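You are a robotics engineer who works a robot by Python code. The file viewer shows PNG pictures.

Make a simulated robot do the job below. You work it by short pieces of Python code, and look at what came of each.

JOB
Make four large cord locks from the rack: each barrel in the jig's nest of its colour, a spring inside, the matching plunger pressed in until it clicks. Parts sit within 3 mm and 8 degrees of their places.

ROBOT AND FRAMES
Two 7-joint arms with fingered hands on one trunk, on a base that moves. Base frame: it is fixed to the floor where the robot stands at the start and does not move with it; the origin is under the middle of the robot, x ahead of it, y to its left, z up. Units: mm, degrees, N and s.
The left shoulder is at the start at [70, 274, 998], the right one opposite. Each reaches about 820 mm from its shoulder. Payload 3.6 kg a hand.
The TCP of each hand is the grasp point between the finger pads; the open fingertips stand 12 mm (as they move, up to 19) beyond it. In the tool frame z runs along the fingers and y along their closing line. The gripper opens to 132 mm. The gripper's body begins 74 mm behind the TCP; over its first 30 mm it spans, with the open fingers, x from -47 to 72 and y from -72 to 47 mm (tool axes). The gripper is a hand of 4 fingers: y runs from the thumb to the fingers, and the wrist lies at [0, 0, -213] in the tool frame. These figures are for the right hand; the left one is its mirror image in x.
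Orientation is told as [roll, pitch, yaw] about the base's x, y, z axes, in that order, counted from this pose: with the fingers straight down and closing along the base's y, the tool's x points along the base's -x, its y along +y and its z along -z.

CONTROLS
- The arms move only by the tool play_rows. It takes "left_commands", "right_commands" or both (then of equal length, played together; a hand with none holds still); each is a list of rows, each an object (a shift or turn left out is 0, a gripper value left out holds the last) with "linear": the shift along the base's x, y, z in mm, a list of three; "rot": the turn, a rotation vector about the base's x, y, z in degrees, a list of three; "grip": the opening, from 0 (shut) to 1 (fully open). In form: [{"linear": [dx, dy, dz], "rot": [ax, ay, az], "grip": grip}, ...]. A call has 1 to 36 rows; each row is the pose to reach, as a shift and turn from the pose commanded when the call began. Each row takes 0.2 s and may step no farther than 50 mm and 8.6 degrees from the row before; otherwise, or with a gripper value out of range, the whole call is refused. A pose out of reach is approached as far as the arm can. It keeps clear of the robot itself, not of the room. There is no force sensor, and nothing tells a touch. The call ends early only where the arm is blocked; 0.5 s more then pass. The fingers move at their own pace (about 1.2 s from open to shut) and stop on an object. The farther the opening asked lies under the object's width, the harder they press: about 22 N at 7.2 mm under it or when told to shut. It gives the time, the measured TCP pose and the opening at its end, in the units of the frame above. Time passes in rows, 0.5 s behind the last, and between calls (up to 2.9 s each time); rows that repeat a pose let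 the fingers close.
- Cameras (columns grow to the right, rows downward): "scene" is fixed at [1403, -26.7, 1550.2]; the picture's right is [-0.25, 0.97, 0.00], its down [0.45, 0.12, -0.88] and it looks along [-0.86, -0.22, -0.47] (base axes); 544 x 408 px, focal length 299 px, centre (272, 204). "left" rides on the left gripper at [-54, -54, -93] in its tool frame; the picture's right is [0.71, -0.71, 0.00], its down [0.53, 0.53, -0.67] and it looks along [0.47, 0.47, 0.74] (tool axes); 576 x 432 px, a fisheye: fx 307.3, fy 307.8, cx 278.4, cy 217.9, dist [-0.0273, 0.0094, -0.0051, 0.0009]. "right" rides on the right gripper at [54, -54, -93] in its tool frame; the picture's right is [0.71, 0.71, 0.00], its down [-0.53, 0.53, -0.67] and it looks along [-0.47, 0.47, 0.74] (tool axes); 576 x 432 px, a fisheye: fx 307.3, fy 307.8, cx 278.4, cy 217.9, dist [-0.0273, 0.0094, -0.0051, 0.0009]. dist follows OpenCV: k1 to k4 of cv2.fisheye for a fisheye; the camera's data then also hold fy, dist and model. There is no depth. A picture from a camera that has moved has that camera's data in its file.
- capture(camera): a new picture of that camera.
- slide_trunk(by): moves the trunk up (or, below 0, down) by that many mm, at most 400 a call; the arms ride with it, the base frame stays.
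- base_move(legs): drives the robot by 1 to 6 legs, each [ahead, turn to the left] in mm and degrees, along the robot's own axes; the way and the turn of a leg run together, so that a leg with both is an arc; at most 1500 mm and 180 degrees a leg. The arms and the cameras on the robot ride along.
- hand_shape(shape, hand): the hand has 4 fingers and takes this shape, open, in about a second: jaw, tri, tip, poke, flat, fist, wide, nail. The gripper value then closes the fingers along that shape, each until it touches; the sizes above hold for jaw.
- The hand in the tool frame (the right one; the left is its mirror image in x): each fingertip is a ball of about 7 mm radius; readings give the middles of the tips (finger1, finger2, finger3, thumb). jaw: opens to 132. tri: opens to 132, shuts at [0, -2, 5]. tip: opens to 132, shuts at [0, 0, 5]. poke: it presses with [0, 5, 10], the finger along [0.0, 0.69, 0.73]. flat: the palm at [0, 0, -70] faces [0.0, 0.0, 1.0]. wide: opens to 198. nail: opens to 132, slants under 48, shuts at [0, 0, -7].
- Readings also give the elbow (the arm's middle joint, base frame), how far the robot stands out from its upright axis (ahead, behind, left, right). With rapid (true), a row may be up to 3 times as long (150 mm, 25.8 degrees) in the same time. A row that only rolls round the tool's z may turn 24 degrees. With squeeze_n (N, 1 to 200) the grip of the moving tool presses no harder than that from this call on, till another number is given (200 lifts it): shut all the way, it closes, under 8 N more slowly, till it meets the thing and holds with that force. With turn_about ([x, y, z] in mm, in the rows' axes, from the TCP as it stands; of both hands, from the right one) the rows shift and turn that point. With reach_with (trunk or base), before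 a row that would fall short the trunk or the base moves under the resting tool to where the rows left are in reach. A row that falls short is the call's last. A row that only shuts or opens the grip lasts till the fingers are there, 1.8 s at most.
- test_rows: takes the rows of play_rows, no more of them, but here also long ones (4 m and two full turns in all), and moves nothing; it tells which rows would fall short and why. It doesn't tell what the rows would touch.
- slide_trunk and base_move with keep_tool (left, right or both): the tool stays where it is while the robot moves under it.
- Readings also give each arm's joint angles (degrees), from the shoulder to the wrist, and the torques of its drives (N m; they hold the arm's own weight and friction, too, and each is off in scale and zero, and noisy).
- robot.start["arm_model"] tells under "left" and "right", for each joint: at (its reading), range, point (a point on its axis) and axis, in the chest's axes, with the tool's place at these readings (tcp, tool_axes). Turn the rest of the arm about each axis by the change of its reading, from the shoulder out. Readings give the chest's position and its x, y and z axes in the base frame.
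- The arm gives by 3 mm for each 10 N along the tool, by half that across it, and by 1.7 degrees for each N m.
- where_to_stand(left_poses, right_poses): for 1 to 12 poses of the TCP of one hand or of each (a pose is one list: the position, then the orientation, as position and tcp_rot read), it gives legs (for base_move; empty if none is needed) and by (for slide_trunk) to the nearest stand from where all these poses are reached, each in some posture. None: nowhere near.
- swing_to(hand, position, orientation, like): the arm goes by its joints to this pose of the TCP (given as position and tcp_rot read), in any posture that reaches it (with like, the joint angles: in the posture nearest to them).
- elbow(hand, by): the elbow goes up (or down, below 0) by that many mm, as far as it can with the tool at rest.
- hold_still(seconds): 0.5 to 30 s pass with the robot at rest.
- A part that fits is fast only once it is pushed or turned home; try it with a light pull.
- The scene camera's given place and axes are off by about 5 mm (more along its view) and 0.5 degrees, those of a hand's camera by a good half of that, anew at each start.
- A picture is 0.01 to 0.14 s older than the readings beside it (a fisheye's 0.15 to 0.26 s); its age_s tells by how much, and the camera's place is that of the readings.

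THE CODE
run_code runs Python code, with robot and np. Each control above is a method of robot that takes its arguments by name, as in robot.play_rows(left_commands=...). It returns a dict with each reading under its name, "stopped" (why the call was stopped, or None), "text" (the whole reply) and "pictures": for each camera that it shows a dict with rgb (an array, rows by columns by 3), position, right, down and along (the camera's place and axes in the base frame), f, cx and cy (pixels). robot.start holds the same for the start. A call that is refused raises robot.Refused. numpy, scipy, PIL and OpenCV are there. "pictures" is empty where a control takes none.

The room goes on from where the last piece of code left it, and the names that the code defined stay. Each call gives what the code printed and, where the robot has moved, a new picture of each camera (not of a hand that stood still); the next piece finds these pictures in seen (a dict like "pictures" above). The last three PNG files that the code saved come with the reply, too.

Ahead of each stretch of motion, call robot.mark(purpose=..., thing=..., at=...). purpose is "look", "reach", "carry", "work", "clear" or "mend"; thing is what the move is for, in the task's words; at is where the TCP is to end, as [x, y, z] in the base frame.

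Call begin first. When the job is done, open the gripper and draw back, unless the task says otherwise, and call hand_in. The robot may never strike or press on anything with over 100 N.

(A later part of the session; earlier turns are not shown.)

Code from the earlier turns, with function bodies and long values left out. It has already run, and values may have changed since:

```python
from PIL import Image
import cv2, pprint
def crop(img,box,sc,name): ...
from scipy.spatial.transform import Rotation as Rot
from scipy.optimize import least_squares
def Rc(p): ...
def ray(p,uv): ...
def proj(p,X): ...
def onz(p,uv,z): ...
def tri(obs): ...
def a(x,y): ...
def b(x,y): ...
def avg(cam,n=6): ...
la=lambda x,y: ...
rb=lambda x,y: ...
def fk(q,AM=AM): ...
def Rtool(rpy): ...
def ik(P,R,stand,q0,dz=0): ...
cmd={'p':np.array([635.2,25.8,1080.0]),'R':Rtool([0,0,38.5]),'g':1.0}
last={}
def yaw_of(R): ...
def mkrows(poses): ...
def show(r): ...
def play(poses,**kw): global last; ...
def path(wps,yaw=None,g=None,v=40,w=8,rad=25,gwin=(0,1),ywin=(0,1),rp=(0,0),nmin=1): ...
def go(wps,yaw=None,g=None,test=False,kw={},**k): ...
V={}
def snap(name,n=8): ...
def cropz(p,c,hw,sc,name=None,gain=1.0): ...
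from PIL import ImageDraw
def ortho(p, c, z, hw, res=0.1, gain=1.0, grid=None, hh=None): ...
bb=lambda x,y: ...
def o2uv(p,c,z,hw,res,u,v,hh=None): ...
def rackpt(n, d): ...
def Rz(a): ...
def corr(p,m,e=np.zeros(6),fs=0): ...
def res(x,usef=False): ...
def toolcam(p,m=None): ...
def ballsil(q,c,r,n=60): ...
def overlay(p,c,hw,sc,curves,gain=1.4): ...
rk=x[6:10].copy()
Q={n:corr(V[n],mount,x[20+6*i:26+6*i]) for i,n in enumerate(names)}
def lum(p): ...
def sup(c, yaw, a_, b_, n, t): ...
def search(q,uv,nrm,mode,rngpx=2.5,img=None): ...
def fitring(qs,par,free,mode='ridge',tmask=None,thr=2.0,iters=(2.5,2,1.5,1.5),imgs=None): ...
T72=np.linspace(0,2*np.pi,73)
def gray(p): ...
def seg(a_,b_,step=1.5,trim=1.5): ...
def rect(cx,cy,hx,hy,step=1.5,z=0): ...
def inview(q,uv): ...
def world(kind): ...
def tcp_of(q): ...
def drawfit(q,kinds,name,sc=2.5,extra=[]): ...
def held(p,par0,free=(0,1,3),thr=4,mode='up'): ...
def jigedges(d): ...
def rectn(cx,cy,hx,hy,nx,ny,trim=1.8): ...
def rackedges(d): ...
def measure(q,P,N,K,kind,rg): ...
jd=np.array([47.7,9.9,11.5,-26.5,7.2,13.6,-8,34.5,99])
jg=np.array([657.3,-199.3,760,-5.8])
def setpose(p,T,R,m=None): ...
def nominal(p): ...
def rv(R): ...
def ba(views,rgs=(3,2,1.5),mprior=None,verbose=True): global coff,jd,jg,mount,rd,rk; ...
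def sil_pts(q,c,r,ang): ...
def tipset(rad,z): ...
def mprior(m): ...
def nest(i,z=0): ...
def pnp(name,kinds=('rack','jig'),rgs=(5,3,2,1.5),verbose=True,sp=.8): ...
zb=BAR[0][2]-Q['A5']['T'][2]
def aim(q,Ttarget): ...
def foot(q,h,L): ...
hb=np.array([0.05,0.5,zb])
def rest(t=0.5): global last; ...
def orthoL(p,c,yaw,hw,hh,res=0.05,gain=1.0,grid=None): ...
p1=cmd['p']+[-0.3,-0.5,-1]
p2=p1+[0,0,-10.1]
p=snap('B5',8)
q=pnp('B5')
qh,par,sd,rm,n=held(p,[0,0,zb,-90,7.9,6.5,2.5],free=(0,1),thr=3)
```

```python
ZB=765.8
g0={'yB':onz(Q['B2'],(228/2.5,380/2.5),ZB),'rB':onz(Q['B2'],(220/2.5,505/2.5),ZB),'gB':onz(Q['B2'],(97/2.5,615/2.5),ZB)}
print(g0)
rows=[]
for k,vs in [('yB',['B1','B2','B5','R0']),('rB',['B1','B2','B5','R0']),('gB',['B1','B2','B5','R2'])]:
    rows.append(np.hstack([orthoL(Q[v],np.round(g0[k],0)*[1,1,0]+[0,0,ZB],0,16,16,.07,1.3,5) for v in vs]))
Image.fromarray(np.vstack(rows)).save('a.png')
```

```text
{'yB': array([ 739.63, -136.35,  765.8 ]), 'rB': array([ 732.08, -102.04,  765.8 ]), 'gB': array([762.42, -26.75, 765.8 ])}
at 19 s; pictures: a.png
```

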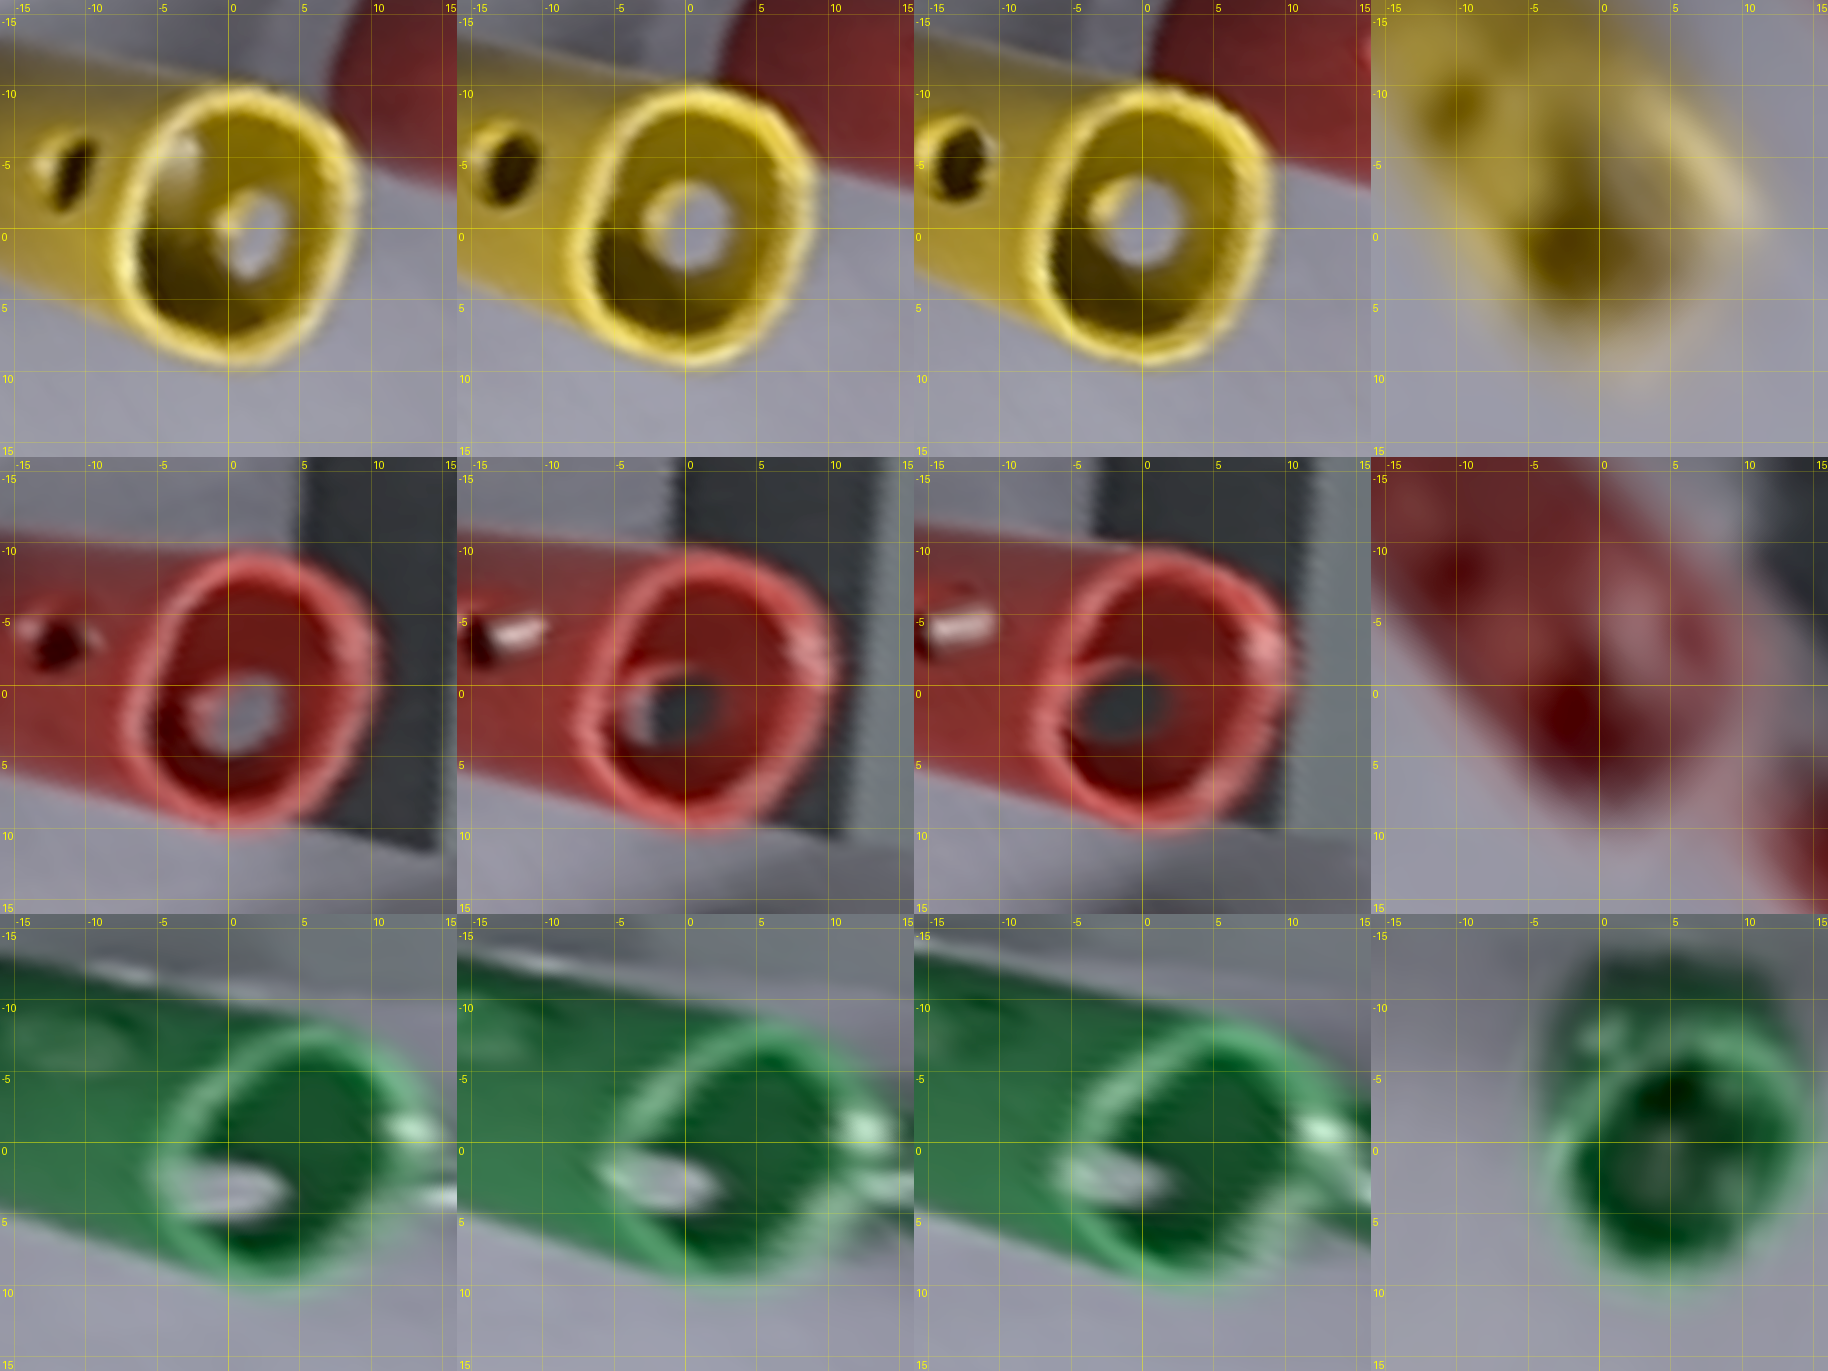

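```python
qt=toolcam(V['A4'])
def disc(pxs):
    def f(z):
        r_,zz,w=z;P=[[w,-r_,zz],[r_,-w,zz],[w,r_,zz],[-r_,-w,zz]]
        return np.concatenate([proj(qt,P[i])-(np.array(px)+.5)/2.5+.5 for i,px in enumerate(pxs) if px])
    r=least_squares(f,[30,-10,8]);return r.x,r.fun
print(disc([(553,412),(831,377),(855,625),(520,630)]))
print(disc([(391,437),(951,438),(915,778),(457,778)]))
PARTS={}
for k,vs,c,y0 in [('yB',['B1','B2','B5'],[739.9,-135.4],75),('rB',['B1','B2','B5'],[732.3,-100.4],68),('gB',['B1','B2','B5','R2'],[762.8,-22],45)]:
    for mode,ab in [('up',(7.9,6.5)),('ridge',(8.8,7.3))]:
        par,sd,rm,n,_=fitring([Q[v] for v in vs],[*c,ZB,y0,*ab,2.5],[0,1,3,4,5],mode,thr=3);print(k,mode,par,sd,round(rm,2),n)
    PARTS[k]=par
```

```text
(array([31.69, -9.21,  7.03]), array([-2.73, -7.65, -3.93,  5.85, -0.98,  2.02,  0.96,  0.11]))
(array([ 45.25, -32.45,   6.28]), array([ 4.22,  0.56,  3.85, -0.78,  0.63,  0.44,  0.64,  0.2 ]))
yB up [ 739.8  -135.67  765.8    72.12    7.91    6.37    2.5 ] [0.05 0.06 1.47 0.04 0.07] 0.47 214
yB ridge [ 739.96 -135.35  765.8    72.52    9.05    7.27    2.5 ] [0.01 0.01 0.34 0.01 0.01] 0.17 213
rB up [ 732.51 -101.01  765.8    68.55    7.99    6.01    2.5 ] [0.03 0.03 0.98 0.04 0.04] 0.34 214
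rB ridge [ 732.46 -100.58  765.8    66.11    8.9     7.18    2.5 ] [0.03 0.04 1.1  0.04 0.04] 0.35 216
gB up [763.19 -22.65 765.8   55.88   7.76   5.68   2.5 ] [0.06 0.08 2.11 0.06 0.09] 0.42 262
gB ridge [763.35 -22.33 765.8   48.72   8.7    7.5    2.5 ] [0.06 0.08 2.88 0.07 0.11] 0.44 280
at 19 s; pictures: none, as the robot has not moved
```

```python
ZT=738.9
def prism(c,yaw,a_,b_,z0,z1,n=2.5):
    t=np.linspace(0,2*np.pi,72,endpoint=False)
    return np.vstack([sup(np.array([c[0],c[1],z]),yaw,a_*f,b_*f,n,t) for z in np.linspace(z0,z1,int((z1-z0)/1.)+2) for f in ([1,.6,.2] if z==z1 else [1])])
def boxpts(pose,cx,hx,hy):
    X,Y=np.meshgrid(np.linspace(cx-hx,cx+hx,int(hx*2)),np.linspace(-hy,hy,int(hy*2)))
    return np.c_[X.ravel(),Y.ravel(),0*X.ravel()]@Rz(pose[3]).T+pose[:3]
OB={'rack':boxpts(rk,0,60.4,96.4),'jig':boxpts(jg,jd[6],jd[7],jd[8])}
OB['yB']=prism([739.95,-135.35],72.5,9.75,8.1,ZT,ZB);OB['rB']=prism([732.45,-100.6],67,9.75,8.1,ZT,ZB);OB['gB']=prism([763.3,-22.4],48,9.75,8.1,ZT,ZB)
from scipy.spatial import cKDTree
def fingerpts(T,yaw,w,which=(0,1,2,3)):
    r_=w/2+7;sl=np.interp(w,[0,27,60,132],[12.5,11,8,0]);o=[]
    line=np.vstack([np.linspace([r_+1,4.5],[r_+sl,-9.2],12),np.linspace([r_+sl,-9.2],[r_+sl*2.2,-32],12)])
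    for i in which:
        d=Rz(yaw+180-90*i)@[1,0,0]
        o.append(np.array(T)+np.outer(line[:,0],d)-np.outer(line[:,1],[0,0,1]))
    return o
def clear(T,yaw,w,skip=(),which=(0,1,2,3),lim=12):
    F=fingerpts(T,yaw,w,which);res_={}
    for k,P in OB.items():
        if k in skip: continue
        d=min(cKDTree(P).query(f)[0].min() for f in F)-8.2
        if d<lim: res_[k]=round(float(d),1)
    return res_
for w in (24,27,30,33):
    print(w,'red',clear([732.45,-100.6,766.7],67,w),clear([732.45,-100.6,768.2],60,w),'yel',clear([739.95,-135.35,766.7],72.5,w))
# plungers and springs
print('rP',tri([(Q['B1'],(163/2.5-.3,437/2.5-.3)),(Q['B2'],(117/2.5-.3,510/2.5-.3)),(Q['R2'],bb(208,53))]))
print('gP',tri([(Q['B1'],(98/2.5-.3,610/2.5-.3)),(Q['B2'],(73/2.5-.3,671/2.5-.3)),(Q['R2'],bb(257,575))]))
print('bP',tri([(Q['B1'],(636/2.5-.3,78/2.5-.3)),(Q['B2'],(597/2.5-.3,114/2.5-.3)),(Q['R0'],b(259,488))]))
```

```text
24 red {'rack': 7.3, 'yB': 3.2, 'rB': 2.1} {'rack': 9.0, 'yB': 6.1, 'rB': 2.0} yel {'yB': 2.1, 'rB': 1.0}
27 red {'rack': 6.4, 'yB': 2.9, 'rB': 3.6} {'rack': 8.1, 'yB': 6.0, 'rB': 3.5} yel {'yB': 3.6, 'rB': 0.6}
30 red {'rack': 5.5, 'yB': 2.7, 'rB': 5.1} {'rack': 7.3, 'yB': 5.9, 'rB': 5.0} yel {'yB': 5.1, 'rB': 0.2}
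33 red {'rack': 4.8, 'yB': 2.6, 'rB': 6.6} {'rack': 6.6, 'yB': 5.8, 'rB': 6.5} yel {'yB': 6.6, 'rB': -0.0}
rP (array([765.58, -63.26, 753.55]), [array([0.1, 0.5]), array([-0.1, -0.5]), array([-0., -0.])])
gP (array([779.96,  47.65, 752.77]), [array([0.2, 0.3]), array([-0.5, -0.3]), array([ 0.2, -0.1])])
bP (array([ 705.07, -215.38,  753.94]), [array([-0.1,  0.1]), array([0. , 0.1]), array([-0.1, -0. ])])
at 19 s; pictures: none, as the robot has not moved
```

```python
def release(w,thing,up=22):
    robot.mark(purpose="clear",thing=thing,at=[float(v) for v in cmd['p']+[0,0,up]])
    return play([(cmd['p'],cmd['R'],w/132)])
OFF=np.array([-0.7,-1.5,1.6])
release(30,"blue barrel")
T=np.array([732.45,-100.6,782])
robot.mark(purpose="reach",thing="red barrel",at=[732.5,-100.6,767.5])
p0=cmd['p'].copy()
r=go([p0+[0,0,32],T-OFF+[0,0,22],T-OFF],yaw=66,v=22,rad=14,ywin=(.3,.85))
p=snap('C1',10);q=pnp('C1')
def rim(qs,c,yaw,z,free=(0,1,3)):
    o=[]
    for mode,ab in [('ridge',(8.95,7.25)),('up',(7.9,6.4))]:
        par,sd,rm,n,_=fitring(qs,[c[0],c[1],z,yaw,*ab,2.5],free,mode,thr=3,iters=(3,2,1.5,1.5));print('  ',mode,par[:4],sd,round(rm,2),n);o.append(par)
    return o[0]
par=rim([q],[732.45,-100.6],67,ZB)
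par2=rim([q],nest(3),-6,nest(3)[2]+17)
drawfit(q,['jig','rack'],'a.png',extra=[(proj(q,sup(par[:3],*par[3:],T72)),(255,255,255))])
```

```text
t 20.4 stop None | pos [658.3, -177.3, 777.4] rot [0.2, 0.0, 83.7] w 28.2 | cmd [ 658.14 -176.96  776.15] [ 0.   0.  83.6]
  tips [[22.5, -0.3, 5.6], [-0.1, 22.0, 5.2], [-22.2, 0.4, 6.3], [-0.4, -21.8, 5.0]] q [83.6, 114.3, -88.2, 121.4, -78.8, 71.6, 67.8] tq [4.96, 4.67, 4.72, -1.08, -0.03, 0.25, -0.02]
t 22.8 stop None | pos [731.7, -101.1, 781.4] rot [0.3, 0.3, 66.3] w 28.5 | cmd [733.15 -99.1  780.4 ] [ 0.  0. 66.]
  tips [[22.5, -0.3, 5.6], [-0.1, 22.0, 5.2], [-22.2, 0.4, 6.3], [-0.4, -21.8, 5.0]] q [88.0, 95.1, -88.0, 100.9, -77.4, 76.4, 85.0] tq [8.57, 4.59, 4.8, -1.04, -0.02, 0.14, -0.08]
std 5.185903013127535 t None
C1 n [162, 168] rms 0.41 sd [0.09 0.1  0.14] | TCP [ 733.01 -101.16  784.37] [ 0.22  0.07 66.  ] -cmd [-0.14 -2.06  3.97]
   ridge [ 732.64 -100.7   765.8    65.09] [0.09 0.06 1.63] 0.44 53
   up [ 732.77 -101.39  765.8    65.48] [0.04 0.04 1.25] 0.32 60
   ridge [ 656.28 -178.74  776.72   -6.03] [0.02 0.03 0.67] 0.19 71
   up [ 656.82 -178.96  776.72   -8.56] [0.11 0.12 3.23] 0.65 57
at 23 s; pictures: scene, right, a.png
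```

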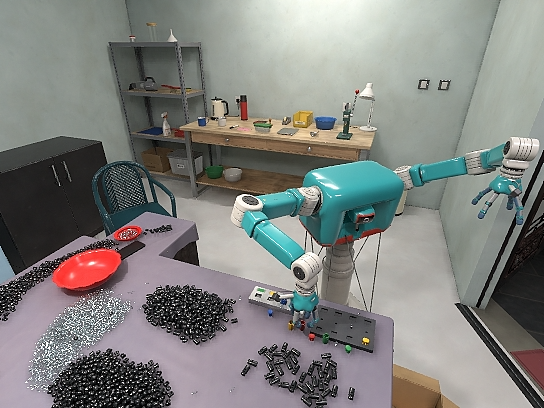

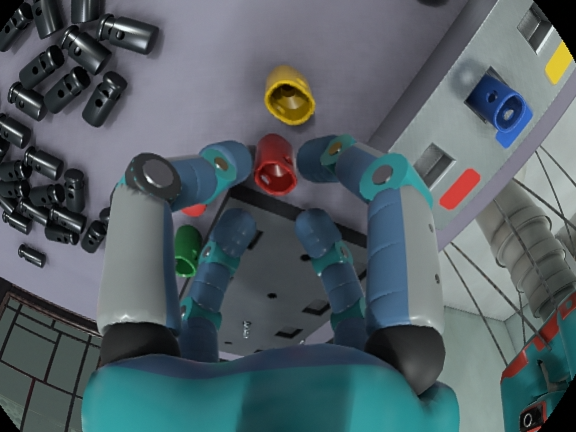

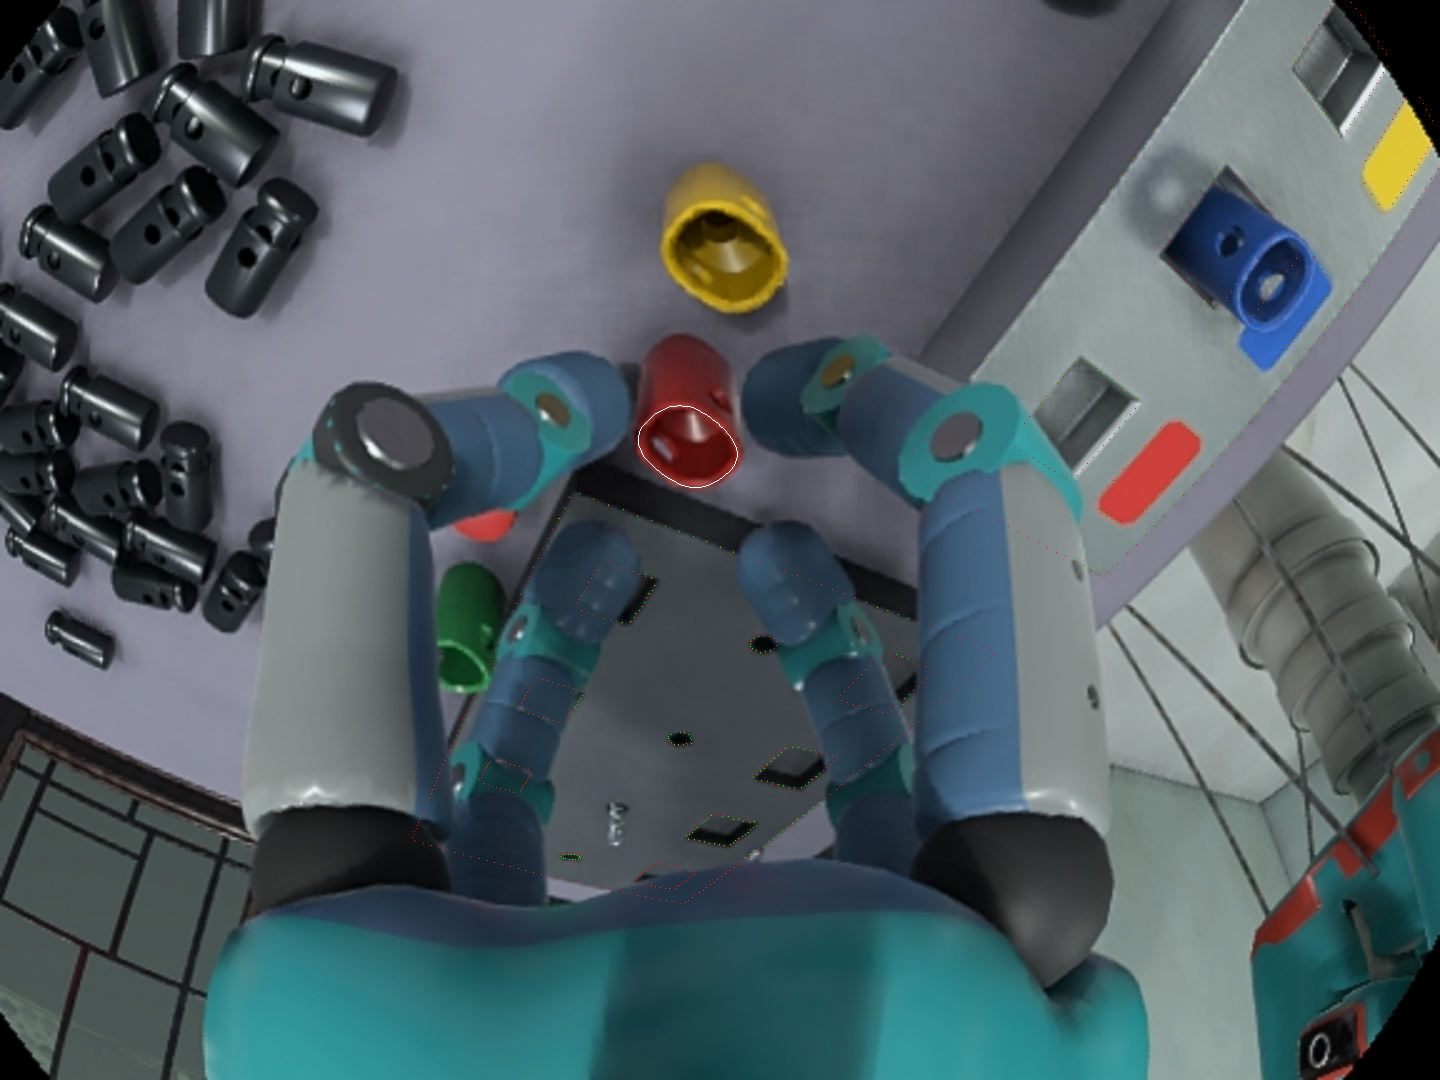

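```python
def avg(cam,n=6):
    robot.capture(camera=cam)
    ims=[]
    for i in range(n):
        r=robot.capture(camera=cam); p=r['pictures'][cam]; ims.append(p['rgb'].astype(float))
    p=dict(p); p['rgb']=np.clip(np.mean(ims,0)+.5,0,255).astype(np.uint8)
    return p
p=snap('C1',8);q=pnp('C1');print(p['age_s'])
par=rim([q],[732.45,-100.6],67,ZB)
par2=rim([q],nest(3),-6,nest(3)[2]+17)
```

```text
C1 n [164, 168] rms 0.41 sd [0.09 0.1  0.14] | TCP [ 733.01 -101.16  784.36] [ 0.22  0.07 66.01] -cmd [-0.14 -2.06  3.96]
0.225
   ridge [ 732.65 -100.72  765.8    65.4 ] [0.09 0.07 1.76] 0.47 54
   up [ 732.76 -101.4   765.8    65.54] [0.04 0.04 1.31] 0.33 59
   ridge [ 656.28 -178.73  776.72   -5.99] [0.02 0.03 0.69] 0.19 70
   up [ 656.79 -179.01  776.72   -8.51] [0.11 0.14 3.47] 0.7 59
at 23 s; pictures: none, as the robot has not moved
```

```python
def line(p1,n,g=None,R=None,settle=0):
    p0=cmd['p'];t=np.arange(1,n+1)/n;s_=3*t*t-2*t**3;R=cmd['R'] if R is None else R
    o=[(p0+(np.array(p1)-p0)*f,R,g) for f in s_]
    return o+[o[-1]]*settle
robot.mark(purpose="reach",thing="red barrel",at=[732.7,-100.7,767.3])
tg=np.array([732.8,-98.7,765.7])
r=play(line(tg,4,settle=1)+[(tg,cmd['R'],0.0)],squeeze_n=7)
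p=snap('C2',10);q=pnp('C2')
def heldrim(name,zb,yaw,c=(0,0)):
    o=[]
    for mode,ab in [('ridge',(8.95,7.25)),('up',(7.9,6.4))]:
        qh,par,sd,rm,n=held(V[name],[c[0],c[1],zb,yaw,*ab,2.5],thr=3,mode=mode);print('  held',mode,par[:4],sd,round(rm,2),n);o.append(par)
    return qh,o
zb=ZB-q['T'][2];qh,o=heldrim('C2',zb,0)
def heldpic(name,qh,par,L=26.9,ab=(9.7,8.1)):
    cv=[(proj(qh,sup(par[:3],*par[3:],T72)),(255,255,255)),(proj(qh,sup(par[:3]-[0,0,L],par[3],*ab,2.5,T72)),(255,255,0))]
    return overlay(V[name],(274,180),48,9,cv,1.7)
Image.fromarray(np.hstack([heldpic('C2',qh,o[0]),orthoL(qh,o[0][:3],0,17.28,17.28,.04,1.6,None)[:864,:864]])).save('a.png')
```

```text
t 24.9 stop None | pos [731.5, -99.6, 768.8] rot [0.3, 0.3, 66.4] w 11.2 | cmd [732.8 -98.7 765.7] [ 0.  0. 66.]
  tips [[13.2, 0.4, 6.1], [-0.1, 14.5, 5.7], [-12.0, 0.1, 4.4], [0.2, -14.2, 6.0]] q [86.5, 94.4, -88.4, 101.2, -78.3, 74.4, 85.4] tq [8.37, 4.78, 4.76, -0.79, -0.06, 0.2, 0.03]
C2 n [79, 130] rms 0.44 sd [0.11 0.11 0.19] | TCP [731.93 -99.93 768.28] [ 0.1   0.06 66.09] -cmd [-0.87 -1.23  2.58]
  held ridge [ 0.17  1.75 -2.48  1.72] [0.07 0.08 2.26] 0.53 50
  held up [-0.37  1.22 -2.48 -0.15] [0.04 0.04 1.28] 0.34 62
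at 25 s; pictures: scene, right, a.png
```

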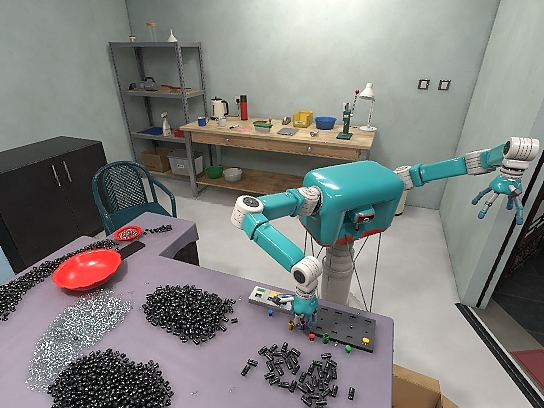

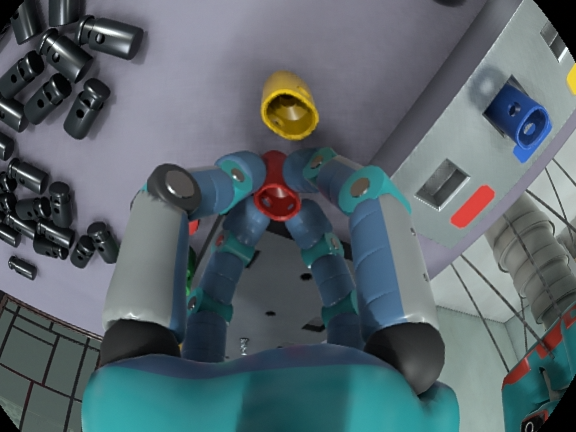

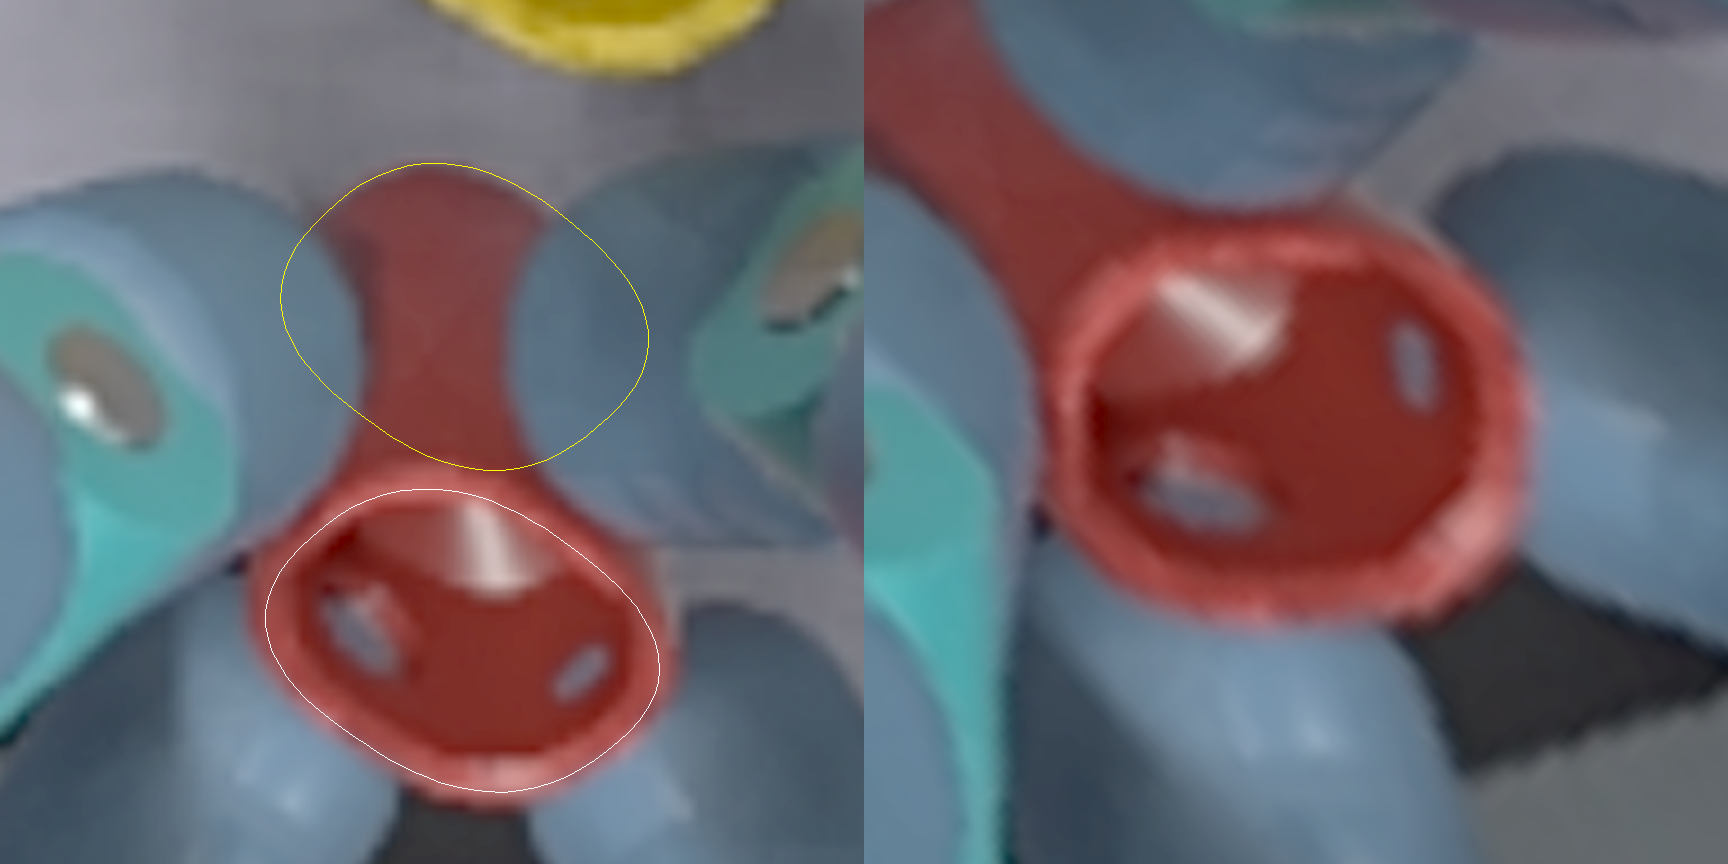

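```python
def path(wps,yaw=None,g=None,v=40,w=8.3,rad=25,gwin=(0,1),ywin=(0,1),rp=(0,0),nmin=1,settle=0,k0=.3):
    P=[cmd['p']]+[np.array(x,float) for x in wps]
    pts=[P[0]]
    for i in range(1,len(P)-1):
        a_,b_,c_=P[i-1],P[i],P[i+1]
        la_,lc=np.linalg.norm(b_-a_),np.linalg.norm(c_-b_)
        r1=min(rad,la_*.5);r2=min(rad,lc*.5)
        s_=b_+(a_-b_)/la_*r1;e_=b_+(c_-b_)/lc*r2
        for t in np.linspace(0,1,12): pts.append((1-t)**2*s_+2*t*(1-t)*b_+t*t*e_)
    pts.append(P[-1]);pts=np.array(pts)
    L=np.r_[0,np.cumsum(np.linalg.norm(np.diff(pts,axis=0),axis=1))]
    e0=yaw_of(cmd['R']);y0=cmd['yaw'];y1=y0 if yaw is None else yaw
    g0=cmd['g']
    for n in range(nmin,37-settle):
        t=np.arange(1,n+1)/n;sm=k0*(1-(1-t)**3)+(1-k0)*(t**3*(10-15*t+6*t*t)*.5+.5*(6*t*t-8*t**3+3*t**4))
        out=[]
        for ti,si in zip(t,sm):
            p=np.array([np.interp(si*L[-1],L,pts[:,k]) for k in range(3)])
            fy=np.clip((ti-ywin[0])/(ywin[1]-ywin[0]),0,1);fg=np.clip((ti-gwin[0])/(gwin[1]-gwin[0]),0,1)
            e=[e0[0]+(rp[0]-e0[0])*fy,e0[1]+(rp[1]-e0[1])*fy,y0+(y1-y0)*fy]
            out.append((p,Rtool(e),None if g is None else (g0+(g-g0)*fg if gwin[1]>gwin[0]+.011 else (g if ti>=gwin[0] else g0))))
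        pp=np.array([cmd['p']]+[o[0] for o in out]);RR=[cmd['R']]+[o[1] for o in out]
        if np.linalg.norm(np.diff(pp,axis=0),axis=1).max()<=v and max(np.degrees(Rot.from_matrix(RR[i+1]@RR[i].T).magnitude()) for i in range(n))<=w: break
    return out+[out[-1]]*settle,y1
def listpath(*a_,**k):
    out,_=path(*a_,**k)
    print(len(out),[(np.round(p).astype(int).tolist(),int(round(yaw_of(R)[2]))) for p,R,g in out])
    print(robot.test_rows(right_commands=mkrows(out))['text'].split('\n')[0])
hb=np.array([0.0,1.4,zb]);LB=26.9
OFF=np.array([-0.6,-1.6,1.9])
yw=173.8
Tt=nest(4,2.5)-Rz(yw)@(hb-[0,0,LB])
p0=cmd['p'].copy()
wps=[p0+[0,0,42],Tt-OFF+[0,0,16],Tt-OFF]
kw_=dict(yaw=yw,v=25,rad=14,ywin=(.15,.92))
listpath(wps,**kw_)
```

```text
17 [([733, -99, 773], 66), ([733, -99, 781], 66), ([733, -99, 790], 70), ([732, -99, 800], 78), ([724, -102, 807], 86), ([714, -107, 807], 94), ([704, -111, 807], 103), ([694, -116, 807], 111), ([684, -120, 806], 119), ([676, -123, 806], 127), ([669, -126, 805], 136), ([664, -128, 801], 144), ([663, -129, 796], 152), ([663, -129, 793], 160), ([663, -129, 791], 169), ([663, -129, 790], 174), ([663, -129, 790], 174)]
every row is in reach
at 25 s; pictures: scene
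```

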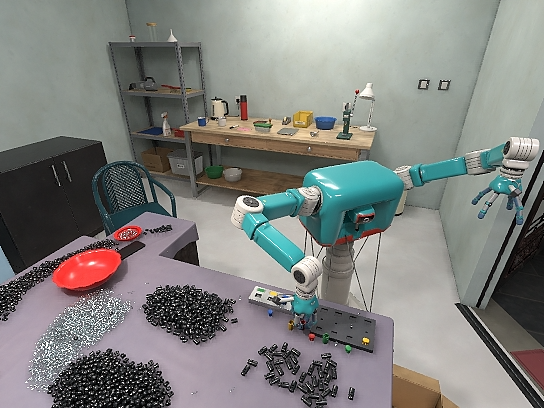

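```python
robot.mark(purpose="carry",thing="red barrel",at=[float(v) for v in Tt-[0,0,12]])
r=go(wps,yaw=yw,v=25,rad=14,ywin=(.12,.85))
p=snap('C3',10);q=pnp('C3')
qh,o=heldrim('C3',zb,0)
print('foot-nest',foot(q,hb,LB)-nest(4))
par2=rim([q],nest(3),-6,nest(3)[2]+17)
par2=rim([q,Q['C1'],Q['C2']],nest(3),-6,nest(3)[2]+17,free=(0,1,2,3));print(par2[:3]-nest(3))
drawfit(q,['jig','rack'],'a.png')
```

```text
t 28.7 stop None | pos [660.9, -128.6, 792.0] rot [-0.2, -0.2, 173.8] w 11.9 | cmd [ 663.43 -128.58  789.7 ] [  0.    0.  173.8]
  tips [[13.2, 0.4, 6.1], [-0.1, 14.5, 5.7], [-12.0, 0.1, 4.4], [-0.2, -13.1, 5.7]] q [81.3, 106.7, -80.4, 119.3, -78.3, 75.4, -15.6] tq [6.42, 5.28, 4.9, -1.13, 0.01, 0.24, 0.05]
C3 n [104, 78] rms 0.54 sd [0.11 0.11 0.18] | TCP [ 663.74 -128.42  791.1 ] [ -0.22   0.13 173.61] -cmd [0.32 0.15 1.41]
  held ridge [ 0.86  1.13 -2.48 10.22] [0.08 0.1  2.35] 0.51 34
  held up [ 0.34  2.04 -2.48  2.23] [0.03 0.05 1.2 ] 0.33 65
foot-nest [0.99 1.85 2.  ]
   ridge [ 657.38 -180.36  776.72    0.77] [0.13 0.16 4.09] 0.51 31
   up [ 656.87 -179.    776.72  -11.59] [0.1  0.15 2.23] 0.3 25
   ridge [ 658.29 -178.63  778.71   -6.22] [0.11 0.03 0.1  0.79] 0.36 166
   up [ 657.35 -178.86  777.23   -8.18] [0.23 0.07 0.21 2.04] 0.6 150
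[ 0.73  0.63 18.99]
at 29 s; pictures: scene, right, a.png
```

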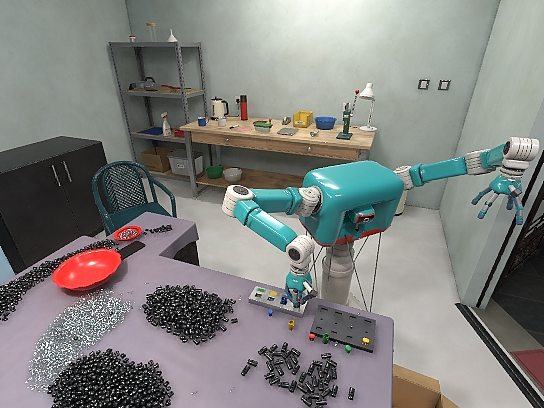

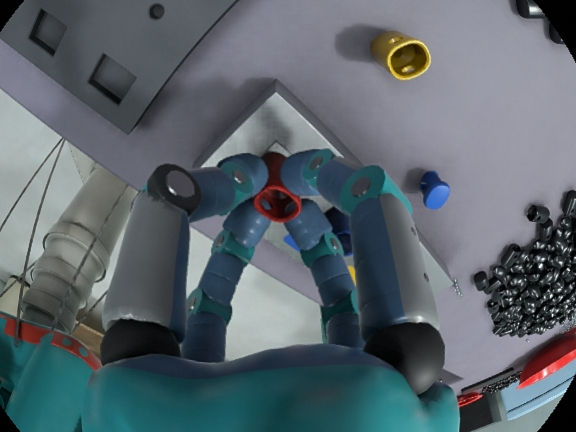

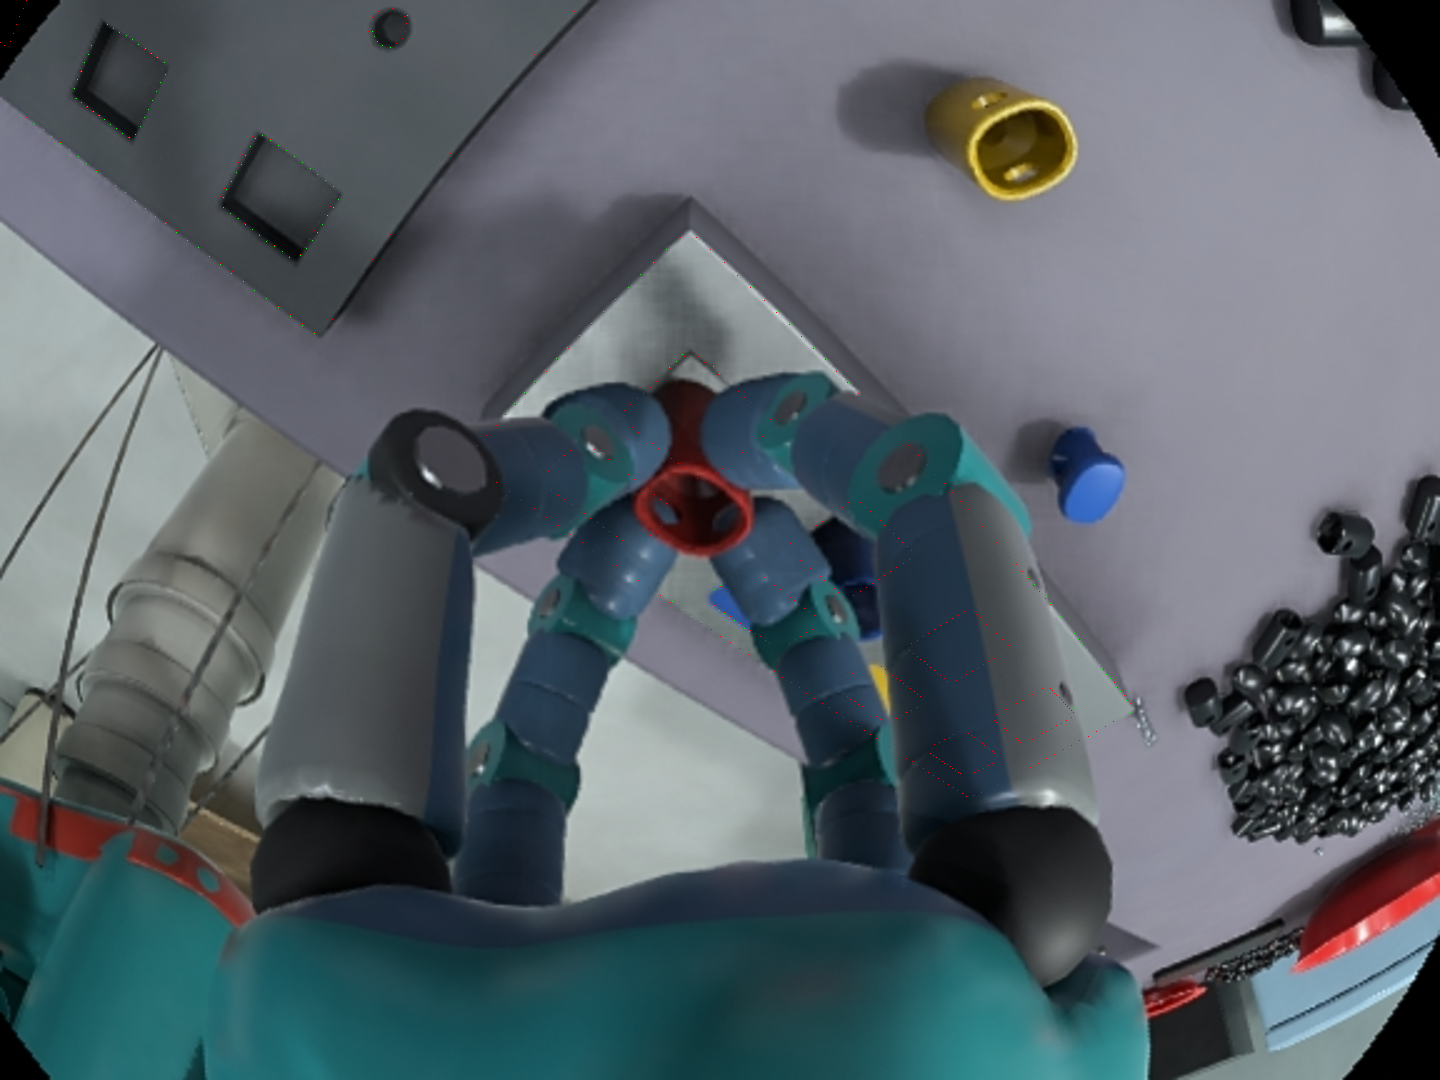

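```python
ba(['R2','A1','A2','A4','B1','B4','C2','C3'],rgs=(2,1.5),mprior=mprior)
q=Q['C3'];zb=ZB-Q['C2']['T'][2]
qh,o2=heldrim('C2',zb,0);qh,o=heldrim('C3',zb,0)
hb=np.array([0,1.4,zb]);pp=np.r_[hb,0,8.95,7.25,2.5]
print('foot-nest',foot(q,hb,LB)-nest(4))
Image.fromarray(np.hstack([heldpic('C2',qh,pp),heldpic('C3',qh,pp)])).save('a.png')
```

```text
R2 [341, 0] [0.27, None] T [ 634.44   25.81 1080.12] [ 0.11  0.13 38.59] -nom [-1.21 -1.02  1.28] -cmd 
A1 [243, 0] [0.36, None] T [680.02  82.07 852.09] [-0.09  0.13 38.59] -nom [-0.16  0.09 -1.61] -cmd [ 0.02 -2.93  2.09]
A2 [176, 0] [0.35, None] T [688.75 128.62 827.17] [ 0.28  0.21 83.64] -nom [-2.01 -0.67  1.48] -cmd [-1.25 -1.38  2.17]
A4 [136, 0] [0.44, None] T [687.95 139.58 766.61] [ 0.11  0.08 92.36] -nom [0.19 0.53 1.03] -cmd [-1.75 -0.42  1.21]
B1 [218, 211] [0.31, 0.21] T [ 659.89 -176.72  816.57] [ 0.18 -0.14 84.38] -nom [-0.    1.57  1.  ] -cmd [-2.11 -0.72  1.57]
B4 [204, 213] [0.29, 0.21] T [ 657.72 -178.26  788.57] [ 0.14 -0.02 83.73] -nom [-0.16 -0.5  -0.34] -cmd [-0.72 -1.8   1.31]
C2 [79, 135] [0.45, 0.33] T [731.34 -99.45 767.67] [ 0.22 -0.06 66.17] -nom [ 0.46 -0.58  1.07] -cmd [-1.46 -0.75  1.97]
C3 [110, 79] [0.27, 0.26] T [ 662.65 -128.98  790.66] [ -0.23   0.02 173.77] -nom [0.39 0.38 0.05] -cmd [-0.77 -0.4   0.97]
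mount [ 1.87 -0.05 -0.67  0.16 -0.2   0.29] [0.23 0.41 0.58 0.08 0.09 0.09]
rack [698.08  28.99 751.59  -6.13] [0.43 0.46 0.75 0.1 ] [48.12 39.86 40.1   9.24 11.1   7.04  8.63 60.42 96.49] 0.08002599700454321
jig [ 654.4  -203.4   759.79   -6.22] [1.79 0.51 0.76 0.1 ] [ 48.12  10.01  11.57 -26.16   7.17  13.48  -6.64  32.87 100.06]
coff [-1.14 -1.19  1.6   0.02  0.12  0.1 ]
  held ridge [-0.4   1.26 -1.87  1.58] [0.07 0.07 2.08] 0.5 49
  held up [-0.95  0.74 -1.87  0.03] [0.04 0.04 1.35] 0.34 63
  held ridge [ 0.22  2.16 -1.87 -1.74] [0.07 0.09 2.44] 0.59 65
  held up [-0.23  1.57 -1.87  1.96] [0.03 0.04 1.1 ] 0.31 64
foot-nest [0.3  1.39 2.11]
at 29 s; pictures: a.png
```

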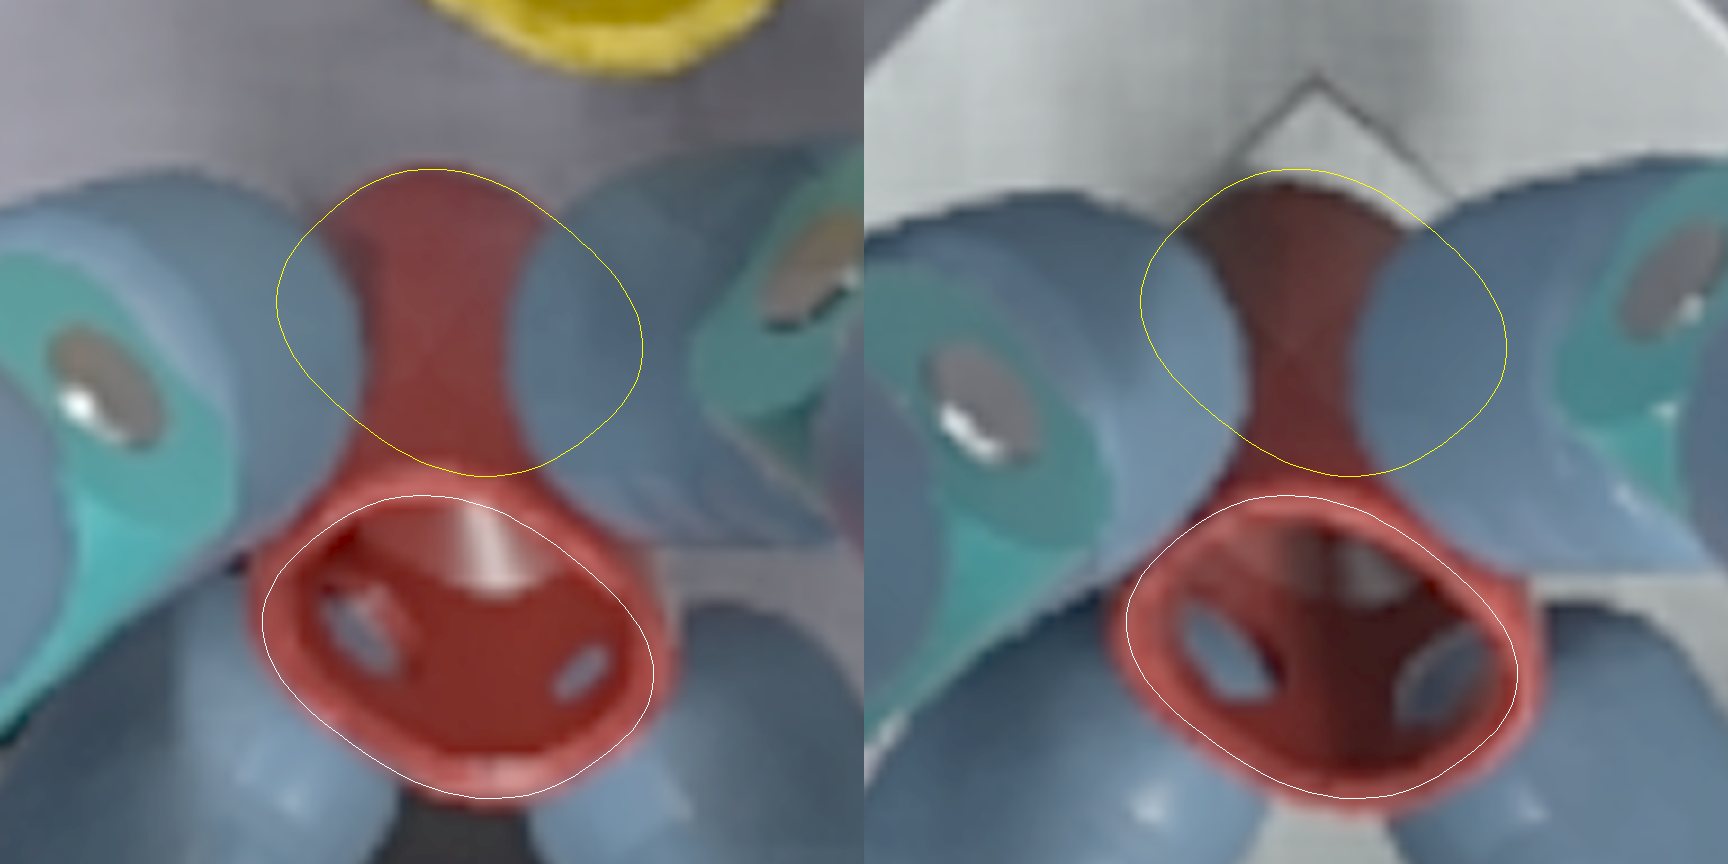

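```python
hb=np.array([0.1,1.8,-1.6])
def insert(q,target,h,L,depth,n=5,gain=.85):
    d=target-foot(q,h,L);p1=cmd['p']+[d[0]*gain,d[1]*gain,0.35*d[2]];p2=cmd['p']+[d[0]*gain,d[1]*gain,d[2]-depth]
    t=np.arange(0,n+1)/n;s_=3*t*t-2*t**3
    return [(p1+(p2-p1)*f,cmd['R'],None) for f in s_]
robot.mark(purpose="carry",thing="red barrel",at=[float(v) for v in nest(4,18.5)])
r=play(insert(q,nest(4),hb,LB,9.9))
p=snap('C4',8);q=pnp('C4');print('foot-nest',foot(q,hb,LB)-nest(4))
qh,o=heldrim('C4',hb[2],0,hb)
Image.fromarray(np.hstack([cropz(V[k],(274,185),55,8,gain=1.6) for k in ['C3','C4']])).save('b.png')
yb=rim([Q[k] for k in ['B1','B5','C1','C2','C3','C4']],[739.95,-135.35],72.5,ZB,free=(0,1,2,3))
```

```text
t 30.2 stop None | pos [661.8, -130.2, 780.4] rot [-0.1, -0.2, 173.7] w 12.5 | cmd [ 663.29 -129.43  777.43] [  0.    0.  173.8]
  tips [[13.2, 0.4, 6.1], [-0.4, 15.3, 5.5], [-12.0, 0.1, 4.4], [-0.2, -13.1, 5.7]] q [80.0, 106.2, -81.1, 119.5, -79.5, 73.6, -15.2] tq [6.4, 4.35, 4.68, -1.23, 0.04, -0.12, -0.05]
C4 n [97, 72] rms 0.28 sd [0.08 0.08 0.16] | TCP [ 661.85 -129.73  779.21] [ -0.25  -0.01 173.66] -cmd [-1.44 -0.31  1.79]
foot-nest [-0.66  0.26 -9.08]
  held ridge [ 0.54  1.95 -1.6  -2.15] [0.05 0.07 1.88] 0.43 66
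  held up [ 0.13  2.61 -1.6  -2.46] [0.09 0.11 3.31] 0.63 54
   ridge [ 739.75 -136.15  766.59   72.24] [0.02 0.02 0.03 0.52] 0.41 420
   up [ 739.69 -136.12  765.8    72.57] [0.03 0.03 0.05 0.91] 0.51 363
at 30 s; pictures: scene, right, b.png
```

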